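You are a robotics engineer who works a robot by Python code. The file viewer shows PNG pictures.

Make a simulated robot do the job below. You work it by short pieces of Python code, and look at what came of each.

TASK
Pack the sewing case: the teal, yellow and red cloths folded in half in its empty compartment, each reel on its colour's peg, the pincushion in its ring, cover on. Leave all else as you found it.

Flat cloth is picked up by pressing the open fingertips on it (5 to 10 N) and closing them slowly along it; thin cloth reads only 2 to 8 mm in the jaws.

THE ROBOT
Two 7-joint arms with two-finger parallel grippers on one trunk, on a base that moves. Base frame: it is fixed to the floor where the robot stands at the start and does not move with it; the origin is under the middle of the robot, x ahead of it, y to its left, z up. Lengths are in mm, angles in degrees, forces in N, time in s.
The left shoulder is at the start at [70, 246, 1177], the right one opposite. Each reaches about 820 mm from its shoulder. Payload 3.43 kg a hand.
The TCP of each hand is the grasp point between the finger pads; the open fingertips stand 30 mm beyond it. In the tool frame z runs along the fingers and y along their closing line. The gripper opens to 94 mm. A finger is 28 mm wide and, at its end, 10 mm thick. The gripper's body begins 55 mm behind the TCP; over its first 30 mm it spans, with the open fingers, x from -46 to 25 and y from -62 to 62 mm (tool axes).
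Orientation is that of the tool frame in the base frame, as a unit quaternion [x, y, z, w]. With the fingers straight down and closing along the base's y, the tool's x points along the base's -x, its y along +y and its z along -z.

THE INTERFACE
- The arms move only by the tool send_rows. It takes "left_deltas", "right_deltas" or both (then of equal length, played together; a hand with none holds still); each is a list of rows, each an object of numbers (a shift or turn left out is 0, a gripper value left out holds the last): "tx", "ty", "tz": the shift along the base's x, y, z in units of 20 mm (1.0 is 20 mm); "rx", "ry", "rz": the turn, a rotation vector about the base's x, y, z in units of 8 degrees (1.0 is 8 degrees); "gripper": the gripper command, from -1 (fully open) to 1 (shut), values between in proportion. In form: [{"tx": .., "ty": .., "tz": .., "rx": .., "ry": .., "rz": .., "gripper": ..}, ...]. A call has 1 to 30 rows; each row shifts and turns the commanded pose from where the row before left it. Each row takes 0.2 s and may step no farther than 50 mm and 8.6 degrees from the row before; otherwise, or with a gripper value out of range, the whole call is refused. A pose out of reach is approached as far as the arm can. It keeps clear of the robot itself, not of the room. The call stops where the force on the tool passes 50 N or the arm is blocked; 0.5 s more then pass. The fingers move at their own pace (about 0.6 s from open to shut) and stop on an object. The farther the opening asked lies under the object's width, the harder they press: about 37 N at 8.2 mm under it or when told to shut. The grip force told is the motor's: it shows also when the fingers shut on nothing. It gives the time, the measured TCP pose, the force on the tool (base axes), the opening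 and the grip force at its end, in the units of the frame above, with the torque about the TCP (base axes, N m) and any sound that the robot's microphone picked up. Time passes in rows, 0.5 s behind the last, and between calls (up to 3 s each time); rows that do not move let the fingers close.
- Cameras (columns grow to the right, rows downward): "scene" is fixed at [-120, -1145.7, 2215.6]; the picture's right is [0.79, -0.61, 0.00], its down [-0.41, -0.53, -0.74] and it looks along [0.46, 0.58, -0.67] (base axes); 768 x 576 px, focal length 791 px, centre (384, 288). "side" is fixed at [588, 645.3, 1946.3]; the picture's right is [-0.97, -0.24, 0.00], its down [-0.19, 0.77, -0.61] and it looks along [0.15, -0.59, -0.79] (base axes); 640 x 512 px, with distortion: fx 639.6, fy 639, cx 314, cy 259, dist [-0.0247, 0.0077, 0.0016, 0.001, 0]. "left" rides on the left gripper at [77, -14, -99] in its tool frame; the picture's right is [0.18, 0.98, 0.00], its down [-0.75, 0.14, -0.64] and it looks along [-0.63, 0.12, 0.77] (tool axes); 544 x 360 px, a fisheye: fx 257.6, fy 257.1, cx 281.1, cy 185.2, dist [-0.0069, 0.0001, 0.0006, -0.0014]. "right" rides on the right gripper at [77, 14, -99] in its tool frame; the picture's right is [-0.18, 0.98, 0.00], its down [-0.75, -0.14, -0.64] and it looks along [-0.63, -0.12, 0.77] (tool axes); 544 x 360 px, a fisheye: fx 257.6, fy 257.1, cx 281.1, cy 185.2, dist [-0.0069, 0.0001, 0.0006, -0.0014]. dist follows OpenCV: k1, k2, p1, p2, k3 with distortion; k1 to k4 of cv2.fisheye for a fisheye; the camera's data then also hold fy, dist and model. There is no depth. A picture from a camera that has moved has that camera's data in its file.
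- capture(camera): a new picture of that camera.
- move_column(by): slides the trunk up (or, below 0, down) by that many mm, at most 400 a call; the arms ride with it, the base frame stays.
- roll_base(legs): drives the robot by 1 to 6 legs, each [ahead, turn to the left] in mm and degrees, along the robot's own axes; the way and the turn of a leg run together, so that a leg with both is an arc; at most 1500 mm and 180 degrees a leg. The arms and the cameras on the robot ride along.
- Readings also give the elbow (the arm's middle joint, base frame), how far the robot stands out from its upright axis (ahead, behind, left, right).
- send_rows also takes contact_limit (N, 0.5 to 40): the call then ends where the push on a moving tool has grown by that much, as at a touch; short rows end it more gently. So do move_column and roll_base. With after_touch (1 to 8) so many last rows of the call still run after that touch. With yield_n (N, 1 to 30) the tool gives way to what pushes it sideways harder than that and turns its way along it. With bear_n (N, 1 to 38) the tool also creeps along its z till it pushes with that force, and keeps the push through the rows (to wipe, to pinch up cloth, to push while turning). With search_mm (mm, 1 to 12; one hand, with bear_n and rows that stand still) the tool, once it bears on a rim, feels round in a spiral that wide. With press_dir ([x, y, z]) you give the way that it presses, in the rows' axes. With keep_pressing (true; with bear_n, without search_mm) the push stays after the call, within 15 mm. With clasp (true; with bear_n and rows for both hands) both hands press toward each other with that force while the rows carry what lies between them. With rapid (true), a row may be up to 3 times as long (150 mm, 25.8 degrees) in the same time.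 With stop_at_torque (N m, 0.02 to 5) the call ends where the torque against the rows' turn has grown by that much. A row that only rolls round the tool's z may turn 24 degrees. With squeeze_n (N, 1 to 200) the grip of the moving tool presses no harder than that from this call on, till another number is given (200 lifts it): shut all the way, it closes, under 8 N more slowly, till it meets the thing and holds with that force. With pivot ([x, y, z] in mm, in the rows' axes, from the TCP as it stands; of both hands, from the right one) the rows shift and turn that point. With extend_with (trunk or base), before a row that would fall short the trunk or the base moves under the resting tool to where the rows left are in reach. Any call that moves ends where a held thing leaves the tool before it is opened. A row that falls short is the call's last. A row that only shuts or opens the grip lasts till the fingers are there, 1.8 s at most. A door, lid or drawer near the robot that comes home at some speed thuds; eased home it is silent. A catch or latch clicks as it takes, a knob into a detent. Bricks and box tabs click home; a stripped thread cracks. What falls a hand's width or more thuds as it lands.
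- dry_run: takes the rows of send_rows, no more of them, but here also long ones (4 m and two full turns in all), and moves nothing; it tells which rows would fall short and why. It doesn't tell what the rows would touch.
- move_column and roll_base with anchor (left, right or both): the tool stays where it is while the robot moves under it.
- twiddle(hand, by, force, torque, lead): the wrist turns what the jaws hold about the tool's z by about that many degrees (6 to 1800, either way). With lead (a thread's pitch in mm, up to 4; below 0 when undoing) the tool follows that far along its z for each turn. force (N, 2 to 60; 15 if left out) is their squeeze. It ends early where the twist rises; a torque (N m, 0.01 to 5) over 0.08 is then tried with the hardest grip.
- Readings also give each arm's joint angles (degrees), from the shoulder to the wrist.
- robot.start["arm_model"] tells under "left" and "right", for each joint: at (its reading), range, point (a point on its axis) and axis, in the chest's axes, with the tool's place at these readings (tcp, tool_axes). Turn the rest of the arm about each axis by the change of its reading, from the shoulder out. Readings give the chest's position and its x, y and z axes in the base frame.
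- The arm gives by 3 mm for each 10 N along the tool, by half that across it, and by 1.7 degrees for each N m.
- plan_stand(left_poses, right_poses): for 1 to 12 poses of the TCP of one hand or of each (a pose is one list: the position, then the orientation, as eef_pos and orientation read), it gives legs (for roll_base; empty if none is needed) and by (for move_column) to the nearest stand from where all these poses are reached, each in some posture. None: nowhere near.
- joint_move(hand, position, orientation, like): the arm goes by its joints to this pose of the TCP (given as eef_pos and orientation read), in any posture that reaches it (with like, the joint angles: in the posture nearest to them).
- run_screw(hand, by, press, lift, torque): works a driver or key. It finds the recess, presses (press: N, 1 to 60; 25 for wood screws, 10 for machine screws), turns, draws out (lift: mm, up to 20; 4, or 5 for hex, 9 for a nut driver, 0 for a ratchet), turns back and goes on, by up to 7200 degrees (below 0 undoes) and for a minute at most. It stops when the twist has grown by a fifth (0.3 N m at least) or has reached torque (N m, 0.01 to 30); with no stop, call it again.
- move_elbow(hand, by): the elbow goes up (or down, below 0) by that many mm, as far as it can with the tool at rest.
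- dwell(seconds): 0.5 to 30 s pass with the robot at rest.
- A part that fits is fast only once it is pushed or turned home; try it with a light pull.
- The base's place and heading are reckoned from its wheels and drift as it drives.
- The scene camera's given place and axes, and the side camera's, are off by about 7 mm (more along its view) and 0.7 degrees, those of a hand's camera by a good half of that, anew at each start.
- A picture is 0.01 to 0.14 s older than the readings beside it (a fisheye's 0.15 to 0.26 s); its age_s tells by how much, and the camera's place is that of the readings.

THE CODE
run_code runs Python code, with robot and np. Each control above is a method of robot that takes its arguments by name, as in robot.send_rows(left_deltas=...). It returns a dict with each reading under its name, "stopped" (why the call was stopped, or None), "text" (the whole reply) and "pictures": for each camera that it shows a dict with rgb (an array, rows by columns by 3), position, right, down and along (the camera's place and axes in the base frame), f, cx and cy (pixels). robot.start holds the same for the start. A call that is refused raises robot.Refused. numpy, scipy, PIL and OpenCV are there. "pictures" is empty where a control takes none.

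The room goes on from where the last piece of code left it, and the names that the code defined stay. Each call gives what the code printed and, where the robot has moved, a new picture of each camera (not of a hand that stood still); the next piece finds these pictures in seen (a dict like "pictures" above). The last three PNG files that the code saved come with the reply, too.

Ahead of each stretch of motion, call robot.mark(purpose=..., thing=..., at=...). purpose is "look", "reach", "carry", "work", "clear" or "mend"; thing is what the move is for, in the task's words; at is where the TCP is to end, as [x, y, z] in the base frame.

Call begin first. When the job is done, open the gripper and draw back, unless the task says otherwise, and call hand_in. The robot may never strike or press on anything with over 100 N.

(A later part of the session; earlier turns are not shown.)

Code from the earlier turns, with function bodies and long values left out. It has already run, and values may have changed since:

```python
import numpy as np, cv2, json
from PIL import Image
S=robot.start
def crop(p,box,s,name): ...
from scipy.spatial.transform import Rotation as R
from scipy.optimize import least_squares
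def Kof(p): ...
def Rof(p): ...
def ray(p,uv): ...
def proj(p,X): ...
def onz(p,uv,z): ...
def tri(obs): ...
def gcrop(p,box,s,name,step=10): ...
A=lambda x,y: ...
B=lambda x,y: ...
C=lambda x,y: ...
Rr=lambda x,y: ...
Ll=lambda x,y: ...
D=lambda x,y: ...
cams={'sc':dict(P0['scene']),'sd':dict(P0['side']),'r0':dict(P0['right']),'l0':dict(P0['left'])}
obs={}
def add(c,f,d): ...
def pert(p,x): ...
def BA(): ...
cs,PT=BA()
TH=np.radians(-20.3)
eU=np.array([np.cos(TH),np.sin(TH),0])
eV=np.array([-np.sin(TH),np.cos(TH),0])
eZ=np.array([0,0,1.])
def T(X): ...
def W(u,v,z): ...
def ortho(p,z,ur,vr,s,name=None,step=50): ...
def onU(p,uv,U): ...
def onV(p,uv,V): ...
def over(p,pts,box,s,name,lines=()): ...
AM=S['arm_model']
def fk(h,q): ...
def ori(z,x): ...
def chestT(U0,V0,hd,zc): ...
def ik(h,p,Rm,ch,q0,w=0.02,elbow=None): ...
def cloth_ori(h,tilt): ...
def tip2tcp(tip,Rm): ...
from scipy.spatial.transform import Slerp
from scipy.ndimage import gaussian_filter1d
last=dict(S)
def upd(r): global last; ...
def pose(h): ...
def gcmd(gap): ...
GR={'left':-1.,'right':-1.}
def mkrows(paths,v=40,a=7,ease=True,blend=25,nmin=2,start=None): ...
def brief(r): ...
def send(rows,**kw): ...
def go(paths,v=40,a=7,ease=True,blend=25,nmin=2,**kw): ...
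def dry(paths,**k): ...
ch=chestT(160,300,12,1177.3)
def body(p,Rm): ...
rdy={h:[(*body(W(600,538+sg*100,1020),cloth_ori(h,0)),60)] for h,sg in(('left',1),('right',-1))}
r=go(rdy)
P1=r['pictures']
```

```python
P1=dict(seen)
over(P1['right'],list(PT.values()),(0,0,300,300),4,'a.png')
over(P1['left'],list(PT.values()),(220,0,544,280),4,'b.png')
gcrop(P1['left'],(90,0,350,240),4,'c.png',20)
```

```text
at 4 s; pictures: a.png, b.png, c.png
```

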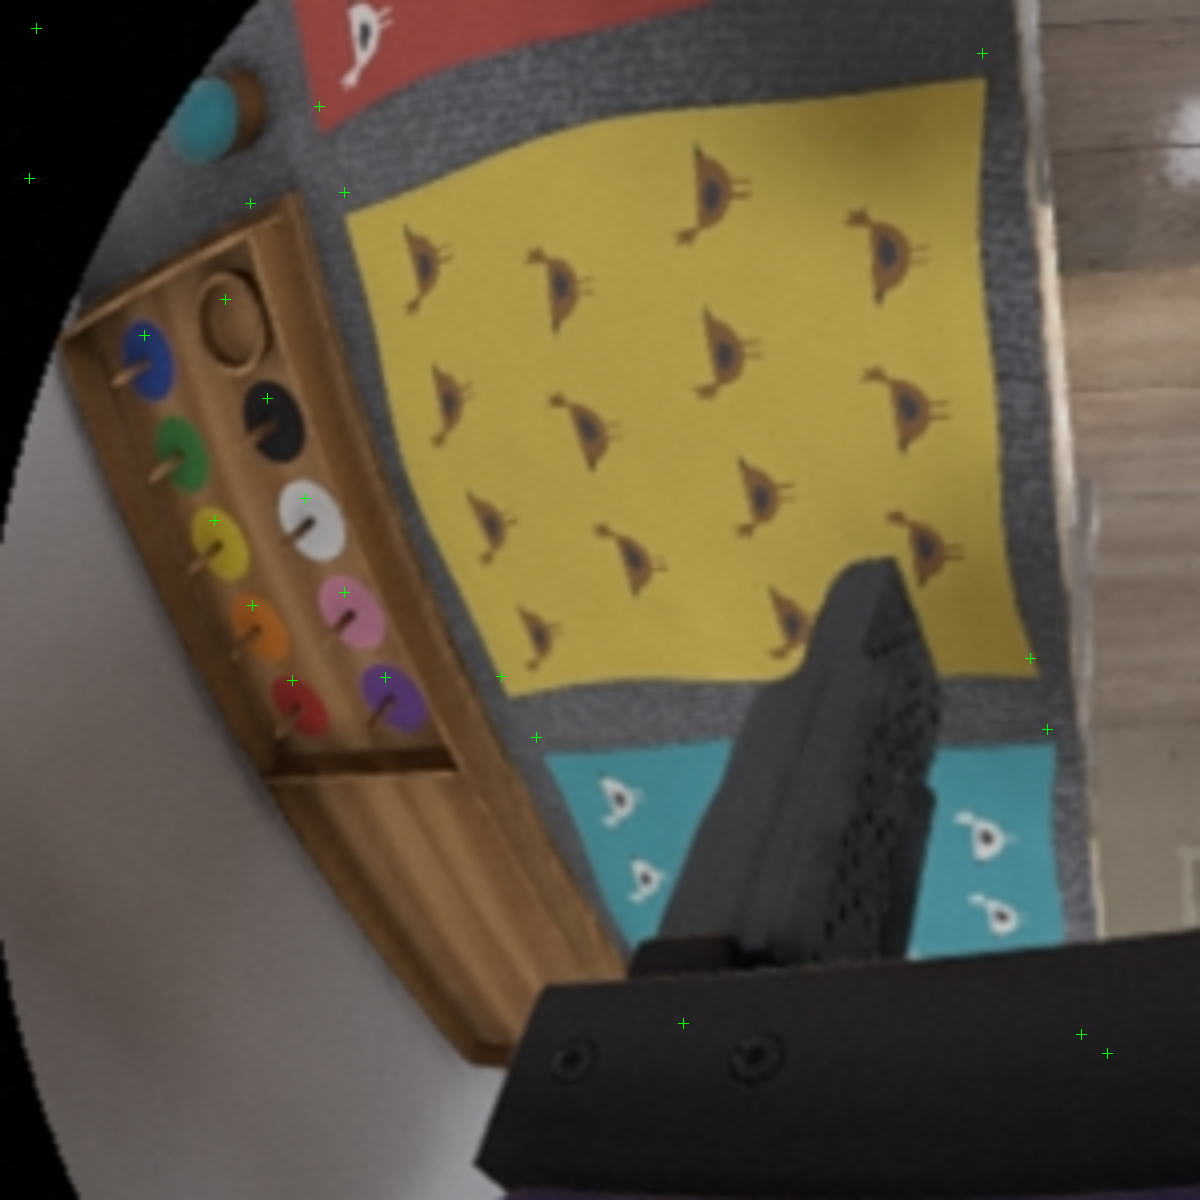

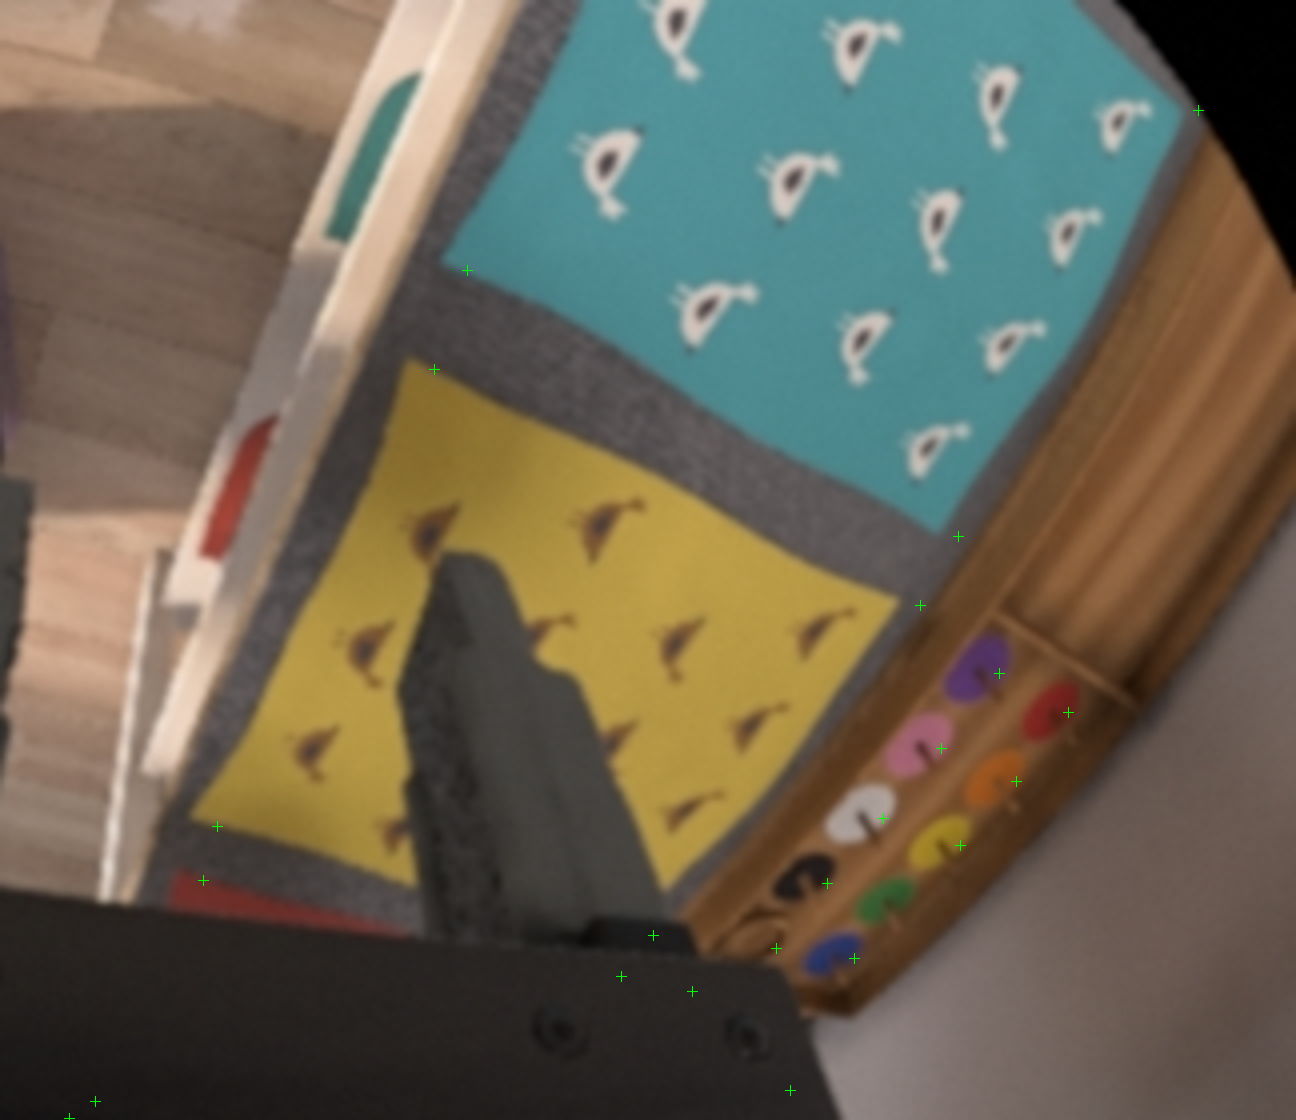

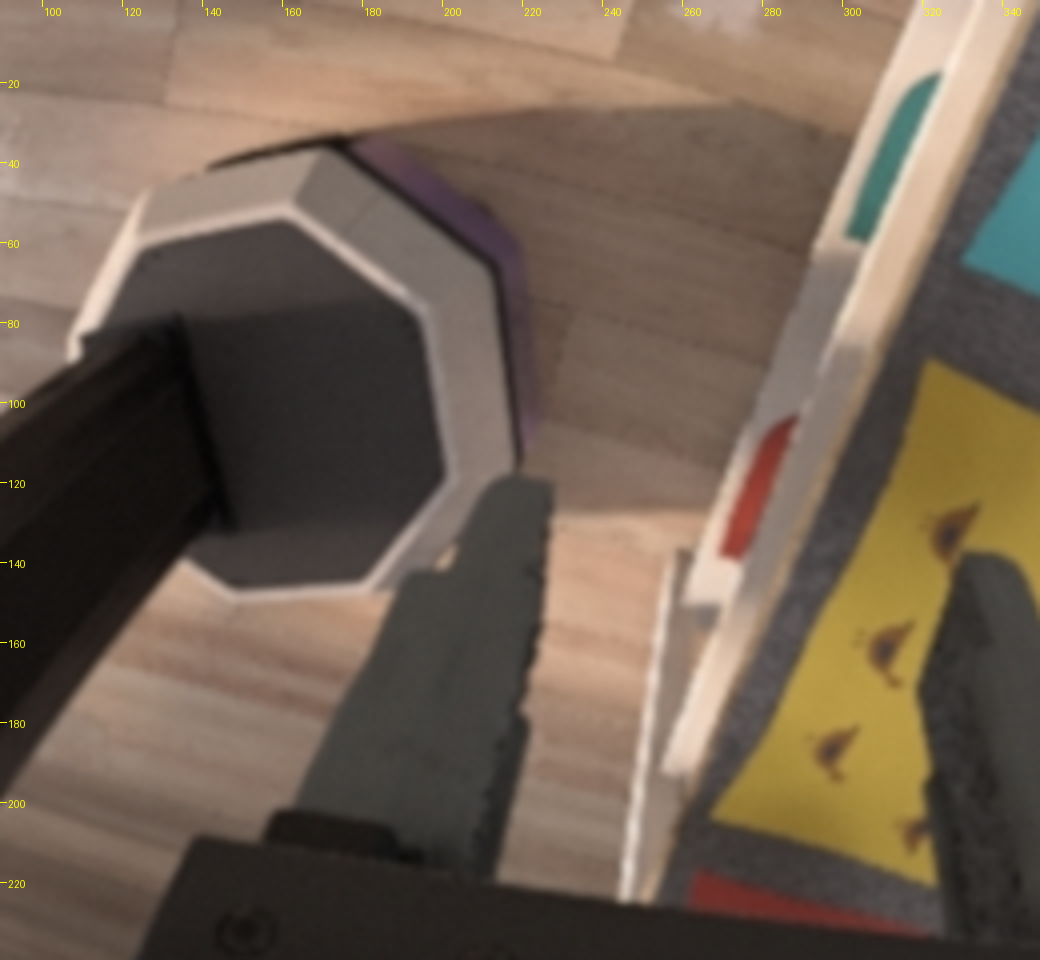

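```python
cams['r1']=dict(P1['right']); cams['l1']=dict(P1['left'])
add('r1',lambda x,y:(x/4-.5,y/4-.5),dict(red_c1=(320,134),yel2=(345,215),yel3=(987,78),yel4=(1039,676),yel1=(510,697),teal=(545,755),teal2=(1056,742),blue=(148,360),green=(182,455),yellow=(220,544),orange=(259,628),red=(300,706),black=(274,422),white=(312,521),pink=(352,612),purple=(394,698),casecorner=(253,230)))
add('l1',lambda x,y:(220+x/4-.5,y/4-.5),dict(teal2=(440,263),teal=(939,534),teal4=(1183,109),yel4=(408,357),yel1=(901,599),yel3=(190,818),red_c4=(176,870),purple=(978,668),pink=(919,745),white=(861,814),black=(805,880),red=(1051,711),orange=(998,779),yellow=(940,843),green=(886,902),blue=(834,956)))
def hpert(p,x):
    """mount error in the camera's own axes"""
    q=dict(p); Rc=Rof(p).T; Rn=Rc@R.from_rotvec(np.radians(x[3:6])).as_matrix()
    q['position']=p['position']+Rc@x[:3]; q['right'],q['down'],q['along']=Rn.T
    return q
def BA2(sh=(3,.4),sf=(6,.6)):
    names=[k for k in obs if len(obs[k])>=2]; cn=list(cams); grp=['sc','sd','r','l']
    X0=np.array([tri([(cams[c],uv) for c,uv in obs[k].items()])[0] for k in names]); nc=24+6*len(cn)
    def mk(x):
        o={}
        for i,c in enumerate(cn):
            g=grp.index(c if c in grp else c[0]); o[c]=pert(hpert(cams[c],x[6*g:6*g+6]),x[24+6*i:30+6*i])
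        return o
    I={c:[j for j,k in enumerate(names) if c in obs[k]] for c in cn}; O={c:np.array([obs[names[j]][c] for j in I[c]]) for c in cn}
    idx=[j for j,k in enumerate(names) if k.startswith(('red_c','yel1','yel2','yel3','yel4','teal'))]
    def res(x):
        c_=mk(x); X=x[nc:].reshape(-1,3); r=[]
        for c in cn:
            e=((proj(c_[c],X[I[c]])-O[c])/0.3).ravel(); r+=list(np.sign(e)*np.sqrt(2*(np.sqrt(1+e*e)-1)))
        for g,c in enumerate(grp):
            s=sf if c in('sc','sd') else sh
            r+=list(x[6*g:6*g+3]/s[0])+list(x[6*g+3:6*g+6]/s[1])
        for i,c in enumerate(cn): r+=list(x[24+6*i:27+6*i]/.6)+list(x[27+6*i:30+6*i]/.07)
        r+=list((X[idx,2]-X[idx,2].mean())/.5)
        return np.array(r)
    s=least_squares(res,np.r_[np.zeros(nc),X0.ravel()])
    print(np.round(s.x[:nc].reshape(-1,6),2).tolist(),s.cost)
    cov=np.linalg.inv(s.jac.T@s.jac); sd_=np.sqrt(np.diag(cov)); print(np.round(sd_[:24],2).tolist(),np.round(sd_[nc:nc+6],2).tolist())
    return mk(s.x),dict(zip(names,s.x[nc:].reshape(-1,3))),s.x[:24].reshape(4,6)
cs,PT,MNT=BA2()
for k,X in PT.items(): print(k,T(X),{c:np.round(proj(cs[c],X)-uv,1).tolist() for c,uv in obs[k].items()})
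```

```text
[[-0.34, 2.78, 1.06, 0.37, 0.14, 0.16], [-7.18, 3.77, -0.83, -0.18, 0.73, -0.09], [1.69, -4.33, -2.29, -0.21, 0.11, 0.32], [4.22, -2.76, -5.09, -0.22, 0.54, -0.21], [-0.01, -0.01, -0.03, 0.0, -0.0, -0.0], [0.06, 0.05, -0.02, 0.0, 0.01, -0.01], [0.16, 0.16, -0.01, -0.04, -0.01, 0.12], [-0.22, 0.11, 0.07, 0.02, 0.0, -0.15], [-0.01, -0.34, -0.03, 0.01, 0.04, -0.12], [0.02, 0.02, 0.02, -0.0, 0.01, 0.17]] 103.35988298957756
[3.73, 2.86, 3.26, 0.1, 0.13, 0.14, 2.9, 2.51, 2.42, 0.11, 0.15, 0.13, 1.0, 1.65, 1.65, 0.11, 0.1, 0.12, 1.15, 1.6, 1.64, 0.1, 0.13, 0.12] [1.23, 1.17, 2.38, 1.43, 1.35, 2.38]
red_c1 [733.   86.  753.7] {'sc': [-0.5, -0.8], 'sd': [-1.8, -0.1], 'r0': [-0.3, 0.0], 'l0': [0.0, -0.1], 'r1': [0.0, -0.3]}
red_c2 [ 729.1 -165.5  753.5] {'sc': [-0.0, -0.5], 'sd': [-0.1, -0.7], 'r0': [-0.1, -0.3], 'l0': [0.1, -0.1]}
red_c3 [ 458.  -158.3  753.8] {'sc': [0.1, 0.1], 'sd': [-0.1, -0.1], 'r0': [0.2, -0.3]}
red_c4 [461.3  91.3 753.6] {'sc': [-0.1, -0.3], 'sd': [-0.1, 0.1], 'r0': [-0.3, -0.2], 'l0': [0.1, -0.3], 'l1': [0.4, 0.3]}
yel1 [732.1 377.3 753.9] {'sc': [-0.0, -0.2], 'sd': [-0.7, 0.3], 'r0': [-0.1, -0.0], 'l0': [-0.4, -0.2], 'r1': [0.1, 0.0], 'l1': [-0.3, 0.1]}
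yel2 [728.8 125.7 753.9] {'sc': [0.6, 0.3], 'sd': [0.3, -0.3], 'l0': [0.7, 0.3], 'r1': [0.3, 0.2]}
yel3 [456.2 131.6 753.9] {'sc': [-0.1, 0.2], 'sd': [0.0, -0.1], 'r0': [0.0, -0.1], 'l0': [0.3, 0.0], 'r1': [0.0, -0.0], 'l1': [0.2, -0.1]}
teal [727.4 416.4 754. ] {'sc': [0.4, 0.3], 'sd': [0.3, 0.0], 'r0': [-0.2, 0.6], 'l0': [0.1, 0.6], 'r1': [0.0, 0.1], 'l1': [-0.2, -0.4]}
purple [805.7 367.1 760.9] {'sc': [-0.0, 0.1], 'sd': [0.0, 0.2], 'l0': [-0.0, 0.2], 'r1': [0.1, -0.1], 'l1': [0.1, 0.3]}
pink [806.5 312.5 760.8] {'sc': [0.2, 0.2], 'sd': [0.2, -0.1], 'l0': [0.4, -0.1], 'r1': [0.0, 0.1], 'l1': [0.2, -0.0]}
white [806.2 258.6 761.1] {'sc': [0.0, -0.0], 'sd': [0.0, -0.0], 'l0': [0.2, 0.1], 'r1': [0.0, -0.1], 'l1': [0.1, 0.1]}
black [806.2 204.1 762. ] {'sc': [-0.0, 0.0], 'sd': [0.1, -0.0], 'l0': [0.2, -0.0], 'r1': [-0.4, -0.0], 'l1': [-0.0, -0.2]}
r_white [ 845.7 -164.2  791.3] {'sc': [0.1, 0.0], 'sd': [-0.0, 0.0], 'r0': [0.3, -0.0], 'l0': [-0.3, -0.2]}
r_blue [ 778.9 -157.6  791.7] {'sc': [0.1, 0.0], 'sd': [-0.0, 0.1], 'r0': [0.4, 0.1], 'l0': [-0.3, -0.6]}
r_pink [760.6 -86.9 791.6] {'sc': [0.2, 0.0], 'sd': [0.1, -0.1], 'r0': [0.2, 0.1], 'l0': [0.2, -0.5]}
r_yel [776.3 -33.5 792.3] {'sc': [-0.1, 0.1], 'sd': [-0.0, -0.0], 'r0': [0.1, 0.1], 'l0': [-0.0, -0.0]}
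r_red [826.3 -42.  792.3] {'sc': [-0.0, -0.0], 'sd': [0.0, 0.1], 'r0': [-0.1, -0.1], 'l0': [-0.0, 0.2]}
r_purple [841.6 -95.3 792.4] {'sc': [-0.1, 0.2], 'sd': [0.0, 0.1], 'r0': [0.2, 0.4], 'l0': [-0.3, 0.0]}
r_black [881.1 -27.7 792.3] {'sc': [0.2, -0.1], 'sd': [0.2, 0.1]}
tablecorner [ 447.  -200.2  748.6] {'sc': [0.2, -0.3], 'sd': [0.2, 0.8], 'r0': [-1.4, 0.0]}
casecorner [759.4 114.2 781.2] {'sc': [0.1, -0.2], 'sd': [0.0, 0.2], 'r1': [-0.0, -0.2]}
yel4 [459.8 383.  753.7] {'r0': [-0.0, 0.1], 'l0': [-0.1, 0.1], 'sd': [-0.1, 0.6], 'r1': [-0.1, 0.2], 'l1': [-0.3, 0.4]}
teal2 [456.2 422.1 753.6] {'r0': [0.1, -0.2], 'l0': [-1.0, 0.4], 'sd': [0.2, 0.0], 'r1': [-0.4, 0.5], 'l1': [-0.2, -0.0]}
teal3 [457.5 670.9 753.7] {'r0': [0.5, 0.2], 'l0': [-0.1, -0.2]}
teal4 [730.7 667.5 754. ] {'r0': [-0.3, -1.0], 'l0': [-0.8, -0.1], 'sd': [-0.3, -0.2], 'sc': [-0.4, 0.1], 'l1': [0.0, -0.4]}
r_green [ 907.3 -112.1  790.5] {'r0': [0.4, 0.0], 'l0': [-0.2, 0.0], 'sc': [-0.0, 0.1]}
r_orange [907.4  42.3 794.1] {'r0': [0.0, 0.1], 'sc': [-0.0, 0.0]}
tablefar [ 945.4 -196.9  750. ] {'r0': [-0.0, 0.6], 'l0': [0.1, -0.2], 'sc': [-0.0, 0.1]}
blue [886.9 150.  761.4] {'r0': [0.2, 0.2], 'sd': [0.1, 0.1], 'r1': [-0.2, -0.2], 'l1': [0.0, -0.2]}
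shelf_fl_top [ 739.6  673.6 1132.6] {'r0': [0.0, -0.6], 'sd': [-0.1, -0.1], 'sc': [-0.1, -0.1]}
cov_fl_top [ 758.   516.6 1220.9] {'r0': [-0.2, 0.1], 'sd': [0.1, 0.1], 'sc': [0.1, -0.2]}
cov_fl_bot [ 757.6  516.8 1135.3] {'r0': [-0.2, -0.1], 'sd': [-0.0, -0.0], 'sc': [-0.1, -0.1]}
tableleft [443.  703.3 747.7] {'r0': [0.1, -0.4], 'l0': [-0.2, 0.2]}
yellow [885.7 258.8 761.5] {'l0': [0.1, -0.1], 'sd': [0.1, -0.1], 'r1': [0.0, -0.0], 'l1': [0.2, -0.1]}
orange [886.8 313.2 760.9] {'l0': [0.0, 0.1], 'sd': [-0.1, -0.1], 'r1': [0.1, 0.1], 'l1': [-0.2, 0.0]}
red [886.2 366.8 760.4] {'l0': [0.1, 0.3], 'sd': [0.1, 0.0], 'r1': [0.1, -0.3], 'l1': [0.1, 0.1]}
cov_fr_top [ 764.2  -74.9 1220.4] {'l0': [-0.2, 0.4], 'sd': [-0.0, 0.2], 'sc': [-0.1, 0.2]}
cov_fr_bot [ 764.6  -74.9 1135.5] {'l0': [-0.1, -0.1], 'sd': [-1.0, -0.2], 'sc': [-0.5, 0.1]}
cov_br_top [ 949.5  -74.  1220.6] {'l0': [-0.0, 0.2], 'sc': [-0.0, 0.1]}
shelf_fr_top [ 743.1 -168.3 1131.7] {'l0': [0.2, -1.4], 'sd': [-0.1, -0.3], 'sc': [0.0, -0.1]}
green [885.9 204.9 762. ] {'sd': [0.1, -0.1], 'r1': [-0.0, -0.0], 'l1': [0.2, -0.1]}
ring [806.2 150.2 768.1] {'sd': [-0.2, -0.2], 'sc': [-0.4, 0.1]}
strip_l [ 761.4  260.6 1227. ] {'sd': [0.0, 0.0], 'sc': [0.0, -0.0]}
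strip_r [ 761.4  180.5 1226.8] {'sd': [0.1, 0.1], 'sc': [0.1, -0.1]}
at 4 s; pictures: none, as the robot has not moved
```

```python
print('door',[T(onz(cs['sc'],uv,5)).round() for uv in [(150,386),(215,365)]])
def legs_to(U0,V0,hd):
    x,y,h=last['robot x, y, heading']; t=W(U0,V0,0)[:2]-[x,y]; a=np.degrees(np.arctan2(t[1],t[0]))
    return [[0,float(a-h)],[float(np.linalg.norm(t)),0],[0,float(np.degrees(TH)+hd-a)]]
L=legs_to(155,305,12); print(L)
robot.mark(purpose='reach',thing='teal cloth',at=W(596,544,885).tolist())
r=upd(robot.roll_base(legs=L)); brief(r)
if not r['stopped']:
    r=upd(robot.move_column(by=-137)); brief(r)
```

```text
door [array([ 55., 979.,   5.]), array([ 299., 1010.,    5.])]
[[0, 42.98489575809098], [344.99857623302864, 0], [0, -51.184895758090974]]
t 10.6 stopped: None
  left tcp [ 600.9  648.1 1020.2] tip [600.9 648.1 990.2] F [ 0.   0.  -0.3] M [-0.03, 0.01, 0.03] gap 60.0 0.0 q [121, 51, 58, 104, -45, -94, -28] el [ 309.  806. 1266.]
  right tcp [ 602.7  449.2 1020.3] tip [602.7 449.1 990.3] F [-0.4 -0.4  0.2] M [0.04, -0.04, -0.02] gap 60.0 0.0 q [102, 11, 82, 89, -46, -103, 31] el [ 569.  117. 1233.]
  base [255.2, 230.7, -7.8] chest z 1177.1 []
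t 12.7 stopped: None
  left tcp [600.9 648.4 884.1] tip [600.9 648.4 854.1] F [ 0.2 -0.   0.1] M [-0.02, 0.03, 0.01] gap 60.0 0.0 q [120, 51, 58, 104, -45, -95, -28] el [ 309.  806. 1129.]
  right tcp [602.8 449.3 884. ] tip [602.8 449.2 854. ] F [0.  0.5 0.7] M [-0.08, -0.01, 0.0] gap 60.0 0.1 q [102, 11, 83, 89, -46, -103, 31] el [ 569.  117. 1096.]
  base [255.2, 230.7, -7.8] chest z 1040.3 []
at 13 s; pictures: scene, right, left, side
```

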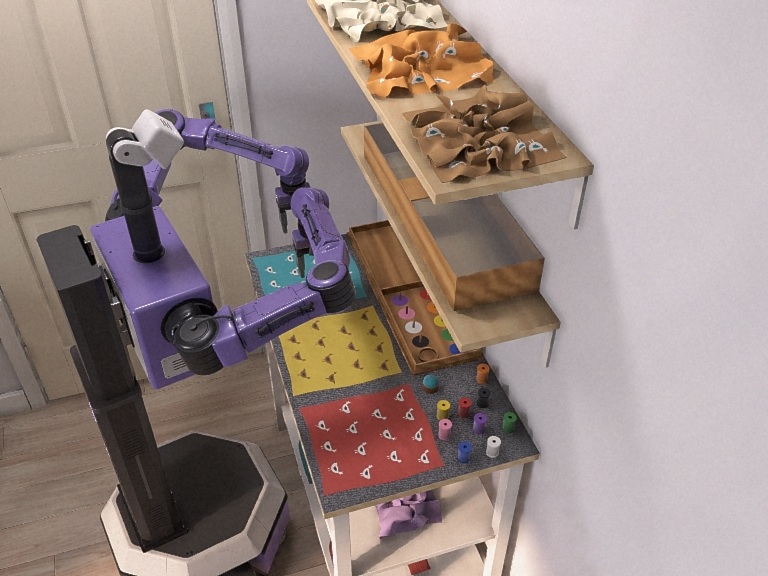

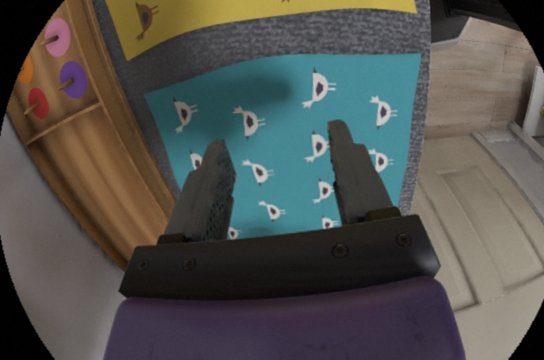

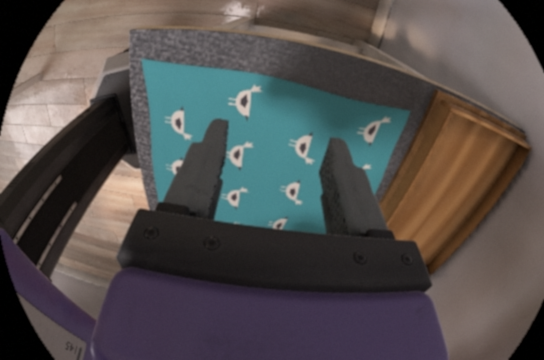

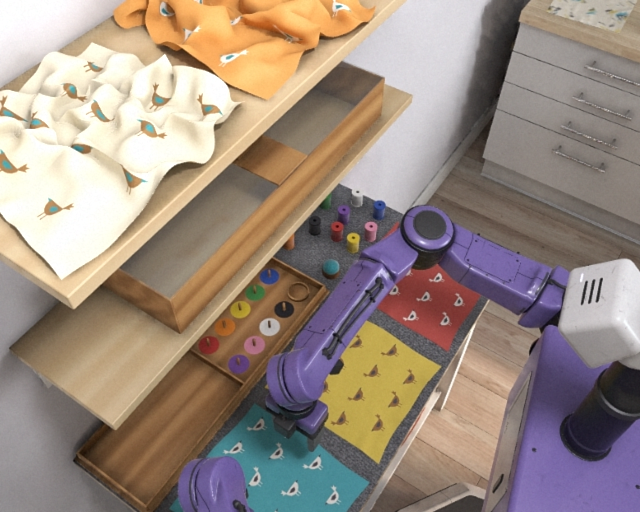

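```python
P2=dict(seen)
def hc(p,h): return hpert(p,MNT[2 if h=='right' else 3])
ortho(hc(P2['right'],'right'),754,(430,940),(330,720),2.2,'a.png')
ortho(hc(P2['left'],'left'),754,(430,940),(330,720),2.2,'b.png')
for h in('right','left'):
    p=hc(P2[h],h); print(h,{k:proj(p,PT[k]).round(1).tolist() for k in('teal','teal2','teal3','teal4','yel1','yel4','purple','pink','red')})
im=np.vstack([cv2.resize(P2[h]['rgb'][:240],None,fx=2.6,fy=2.6,interpolation=cv2.INTER_CUBIC) for h in('right','left')]); Image.fromarray(im).save('c.png')
```

```text
right {'teal': [149.5, 94.1], 'teal2': [425.1, 54.5], 'teal3': [401.3, 227.3], 'teal4': [222.9, 249.4], 'yel1': [132.6, 60.8], 'yel4': [421.3, 15.3], 'purple': [76.5, 79.1], 'pink': [60.0, 36.1], 'red': [40.3, 102.5]}
left {'teal': [326.7, 252.8], 'teal2': [154.7, 226.4], 'teal3': [134.3, 57.8], 'teal4': [402.8, 107.4], 'yel1': [321.8, 265.7], 'yel4': [160.5, 242.0], 'purple': [358.5, 273.9], 'pink': [347.2, 287.7], 'red': [394.4, 274.4]}
at 13 s; pictures: a.png, b.png, c.png
```

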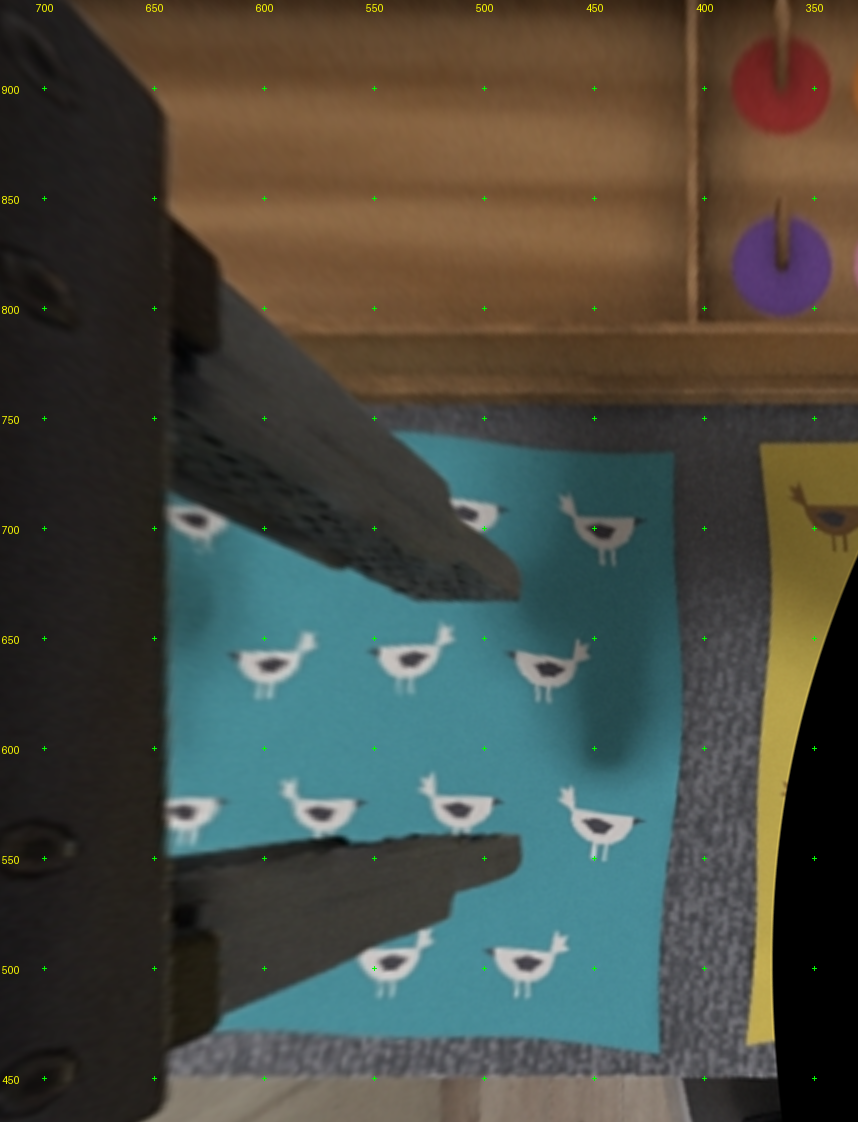

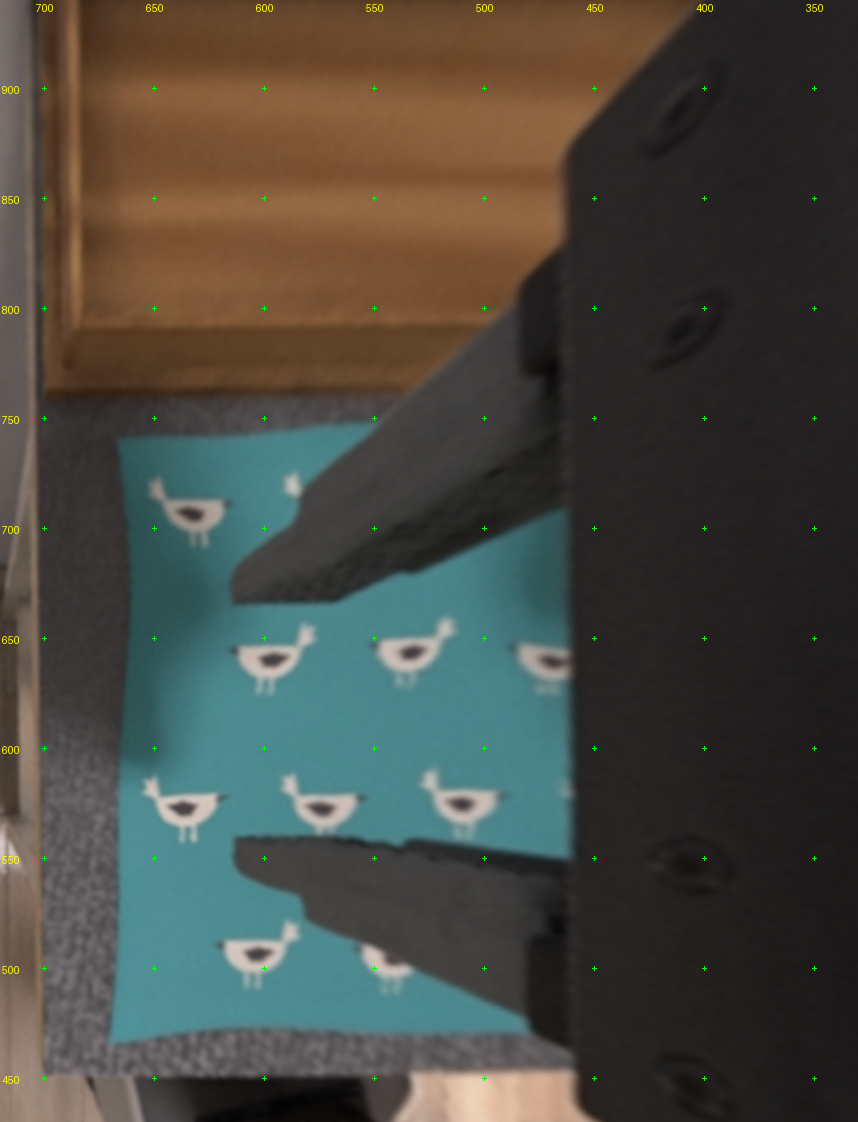

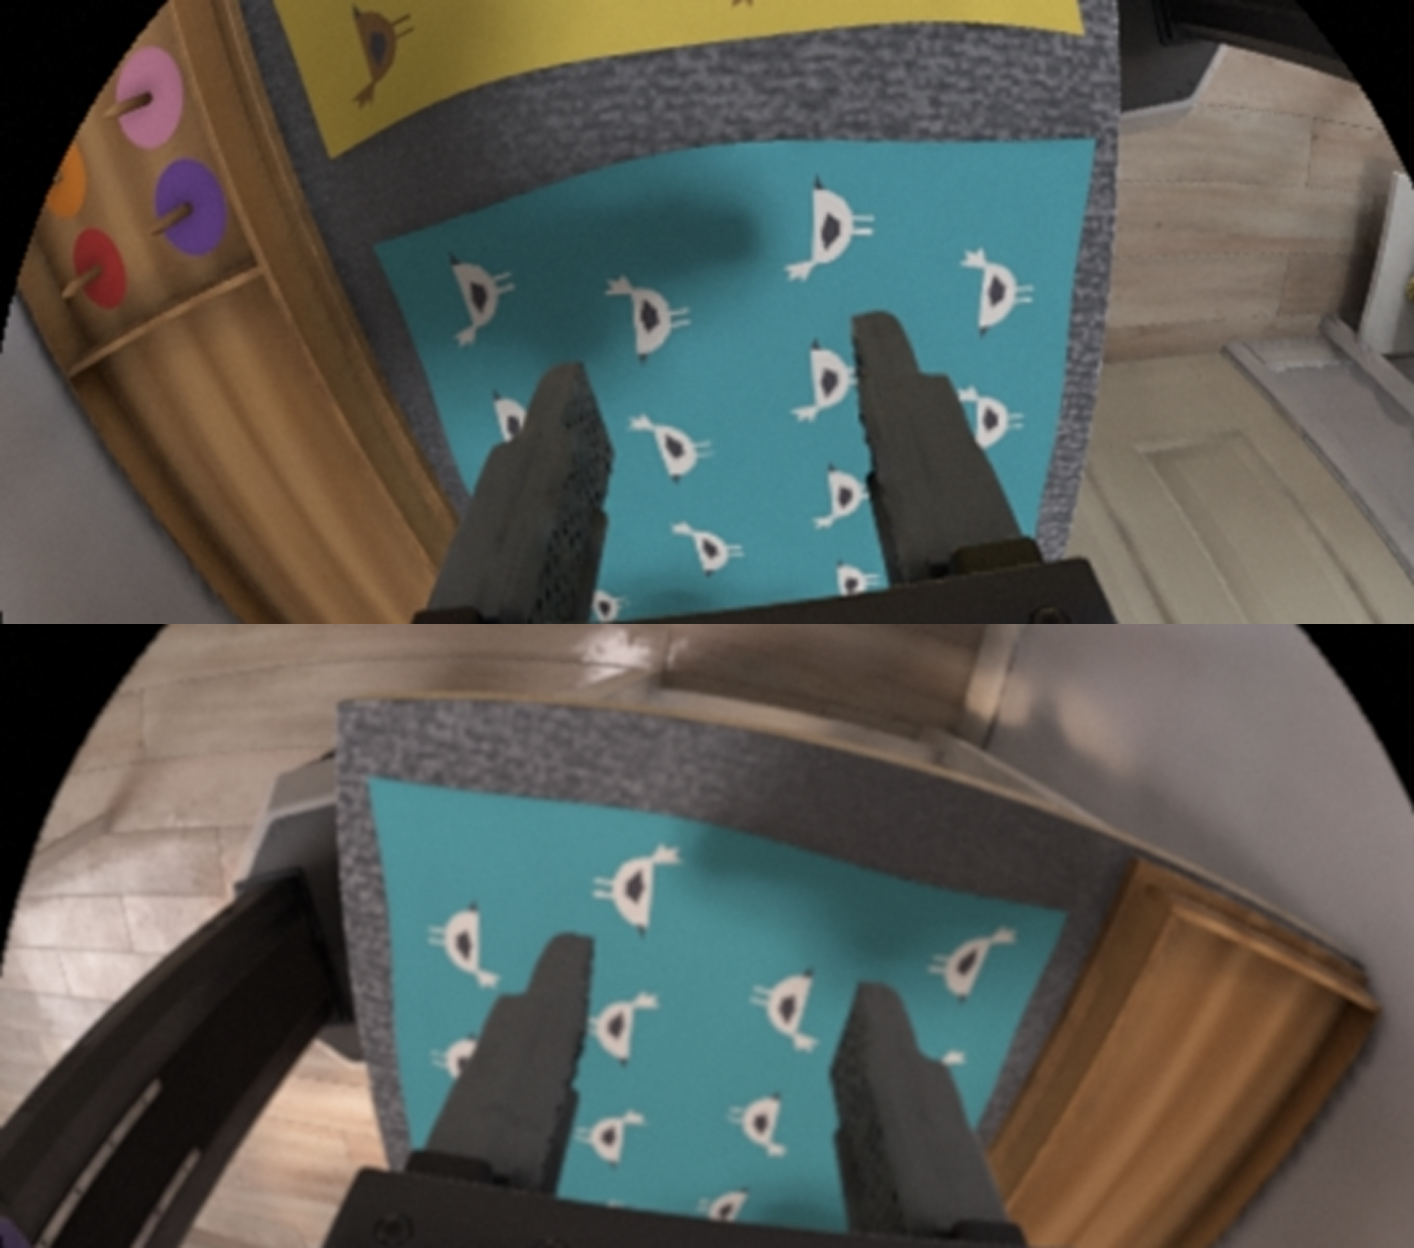

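```python
def pinch(g0=60,n=12,F=7):
    rows=[{} for _ in range(4)]+[{'gripper':gcmd(g)} for g in np.linspace(g0,0,n+1)[1:]]+[{'gripper':1.0}]
    rows=[dict(tx=0.,**x) for x in rows]
    return send({'left_deltas':rows,'right_deltas':rows},bear_n=F)
def two(uL,vL,uR,vR,z,t,g=None):
    o={}
    for h,u,v in(('left',uL,vL),('right',uR,vR)):
        Rm=cloth_ori(h,t); o[h]=(tip2tcp(W(u,v,z),Rm),Rm,g)
    return o
def seq(*ws): return {h:[w[h] for w in ws] for h in('left','right')}
robot.mark(purpose='reach',thing='teal cloth',at=W(602,537,784).tolist())
go(seq(two(604.5,637,600.5,436,761,0)),v=25)
robot.mark(purpose='work',thing='teal cloth',at=W(602,537,783).tolist())
r=pinch()
```

```text
t 14.6 stopped: None
  left tcp [604.3 636.4 791.5] tip [604.3 636.4 761.5] F [ 0.4 -0.3  3. ] M [0.0, 0.0, 0.0] gap 60.0 0.1 q [110, 48, 56, 103, -58, -82, -30] el [ 336.  801. 1096.]
  right tcp [600.3 436.1 791.1] tip [600.3 436.1 761.1] F [1.1 1.1 3. ] M [-0.05, 0.0, -0.01] gap 60.0 0.0 q [93, 13, 78, 92, -60, -94, 29] el [ 575.  108. 1047.]
  base [255.2, 230.7, -7.8] chest z 1040.4 ["left joints allow a turn about the tool's z of: [150.0, -280.0]", "right joints allow a turn about the tool's z of: [180.0, -210.0]"]
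t 18.3 stopped: None
  left tcp [603.9 636.  791.3] tip [603.9 636.2 761.3] F [ 0.2 -1.1  6.5] M [-0.06, -0.0, 0.01] gap 3.3 37.1 q [110, 48, 56, 103, -57, -82, -30] el [ 336.  800. 1096.]
  right tcp [598.9 436.2 791.2] tip [598.9 436.2 761.2] F [-1.2  1.   7.1] M [-0.07, -0.01, 0.04] gap 3.3 36.6 q [93, 13, 78, 92, -60, -93, 29] el [ 575.  108. 1048.]
  base [255.1, 230.7, -7.8] chest z 1040.3 ["left joints allow a turn about the tool's z of: [150.0, -280.0]", "right joints allow a turn about the tool's z of: [180.0, -210.0]"]
at 18 s; pictures: scene, right, left, side
```

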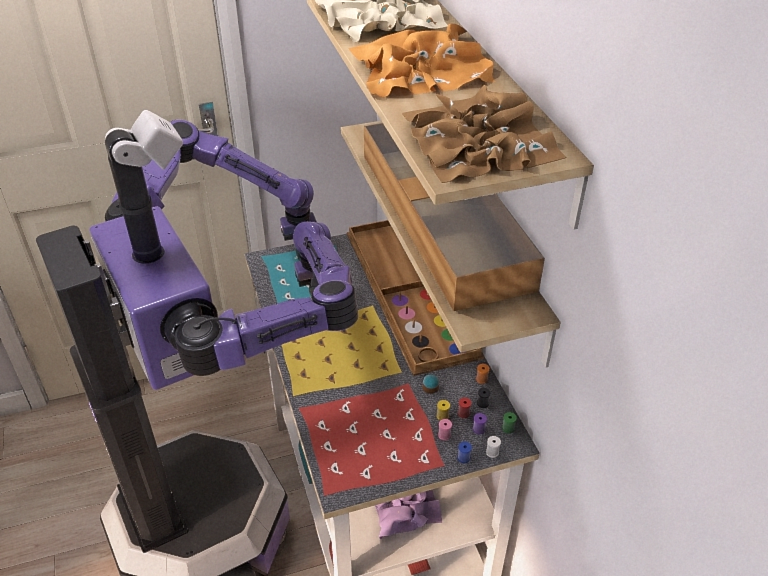

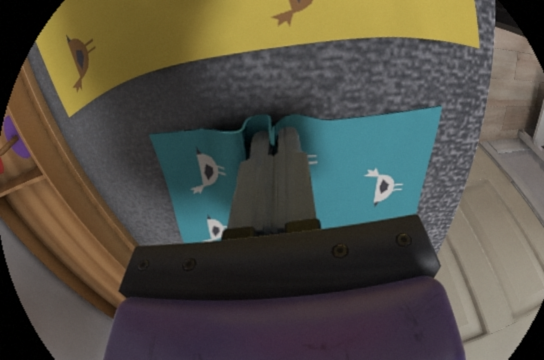

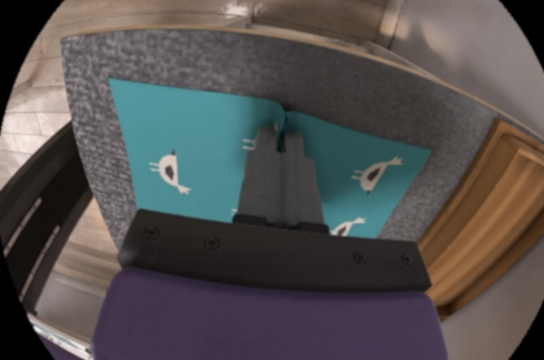

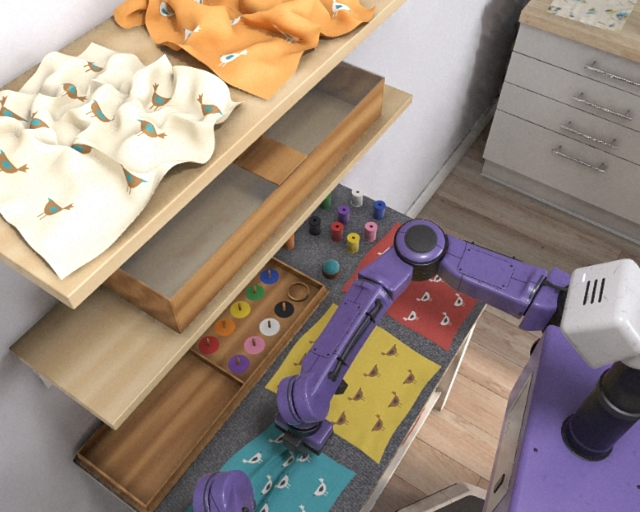

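```python
P3=dict(seen)
im=np.vstack([cv2.resize(P3[h]['rgb'][70:240,130:450],None,fx=4,fy=4,interpolation=cv2.INTER_CUBIC) for h in('right','left')]); Image.fromarray(im).save('c.png')
a=ortho(hc(P3['right'],'right'),754,(430,780),(340,560),2.5,'a.png')
b=ortho(hc(P3['left'],'left'),754,(430,780),(520,720),2.5,'b.png')
Image.fromarray(np.hstack([np.array(Image.open('b.png')),np.array(Image.open('a.png'))])).save('a.png')
crop(P3['side'],(160,390,400,512),5,'b.png')
```

```text
at 18 s; pictures: c.png, a.png, b.png
```

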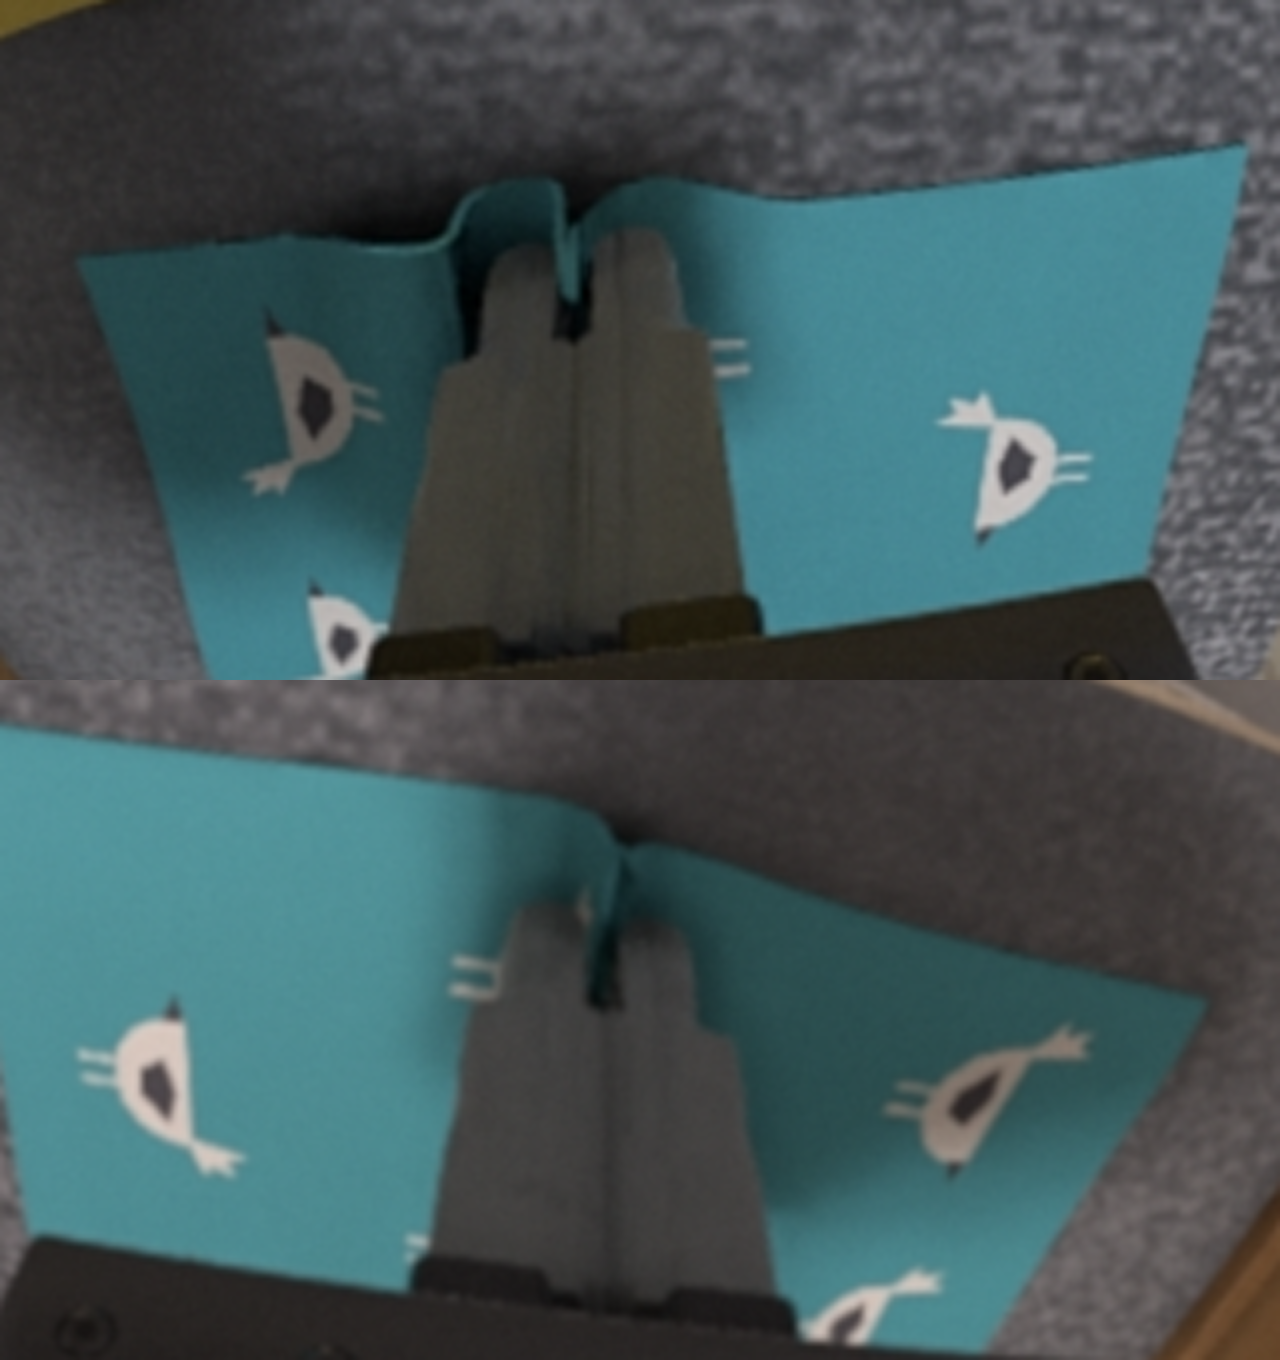

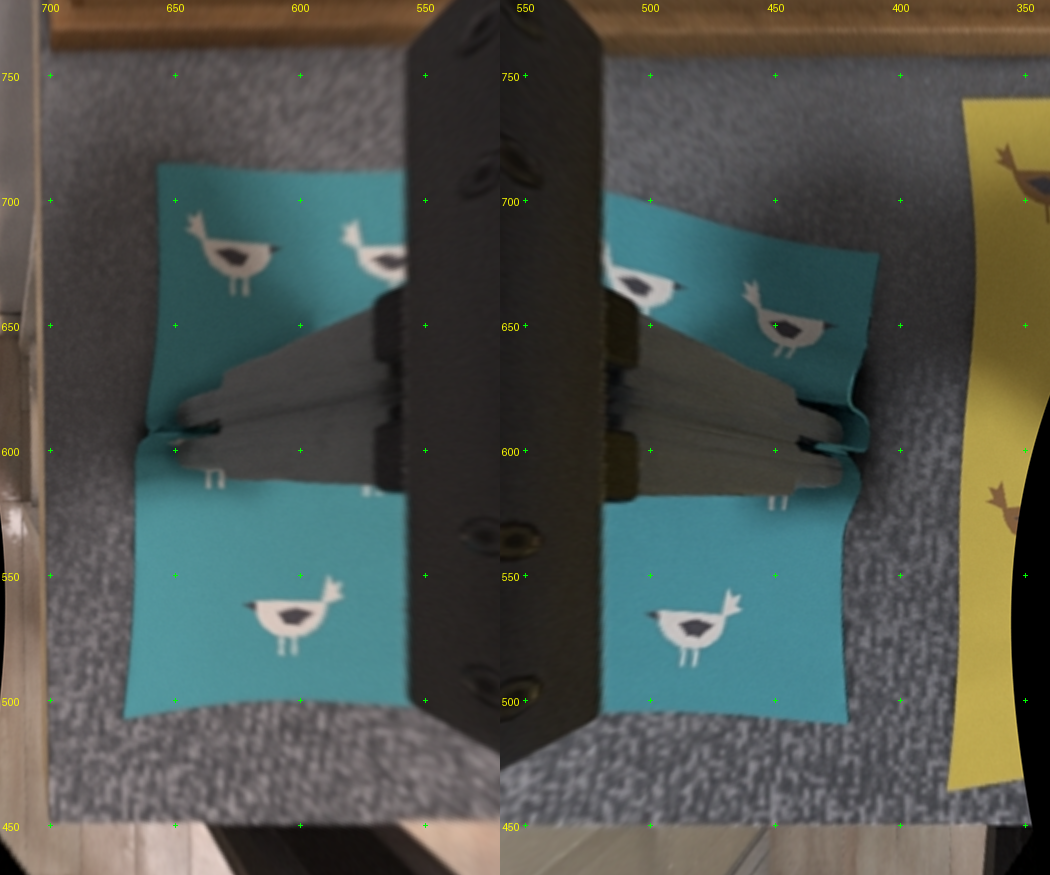

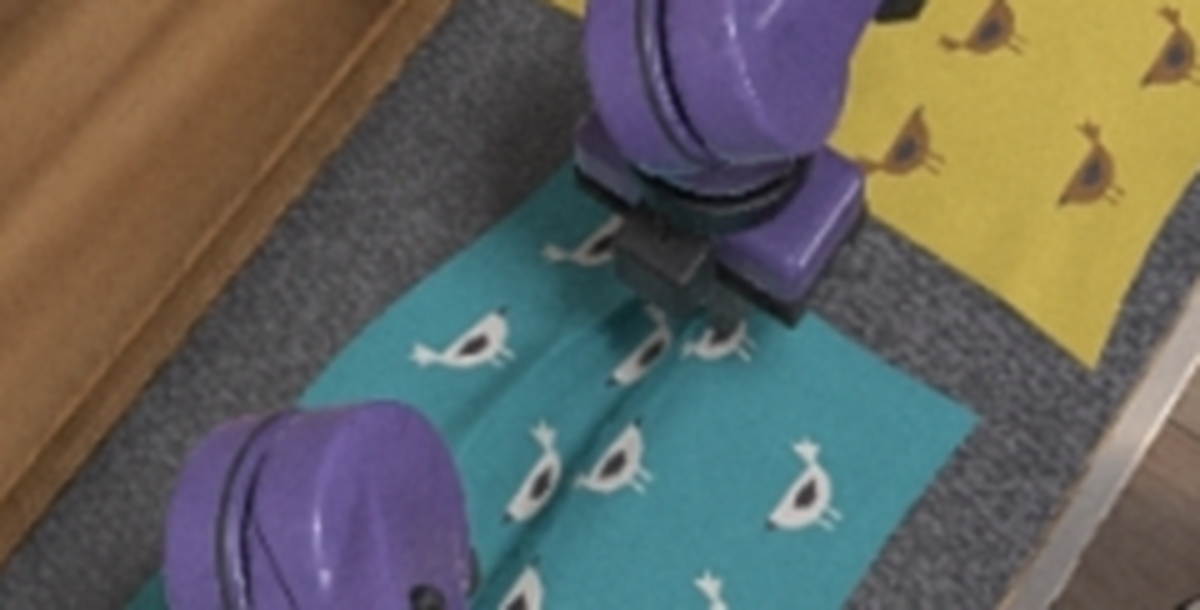

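```python
path=seq(two(604,637,600,436,885,3),two(700,641,700,440,908,30),two(800,642,800,441,902,48),two(895,642,895,441,893,50))
dry(path,v=25,a=6)
robot.mark(purpose='carry',thing='teal cloth',at=W(872,541,912).tolist())
r=go(path,v=25,a=6,blend=30)
```

```text
19 rows: every row is in reach
t 22.8 stopped: None
  left tcp [872.3 642.4 909. ] tip [895.1 642.2 889.6] F [-0.1 -1.1  2.4] M [-0.18, 0.21, -0.25] gap 3.3 36.7 q [101, 30, 69, 67, -91, -42, -42] el [ 408.  736. 1081.]
  right tcp [873.7 441.4 909.8] tip [896.6 441.5 890.4] F [ 0.3  1.5 -0.4] M [0.06, 0.09, 0.13] gap 3.2 37.0 q [99, 4, 74, 60, -102, -78, 13] el [ 566.  151. 1076.]
  base [255.1, 230.7, -7.8] chest z 1039.1 ["left joints allow a turn about the tool's z of: [130.0, -210.0]", "right joints allow a turn about the tool's z of: [160.0, -180.0]"]
at 23 s; pictures: scene, right, left, side
```

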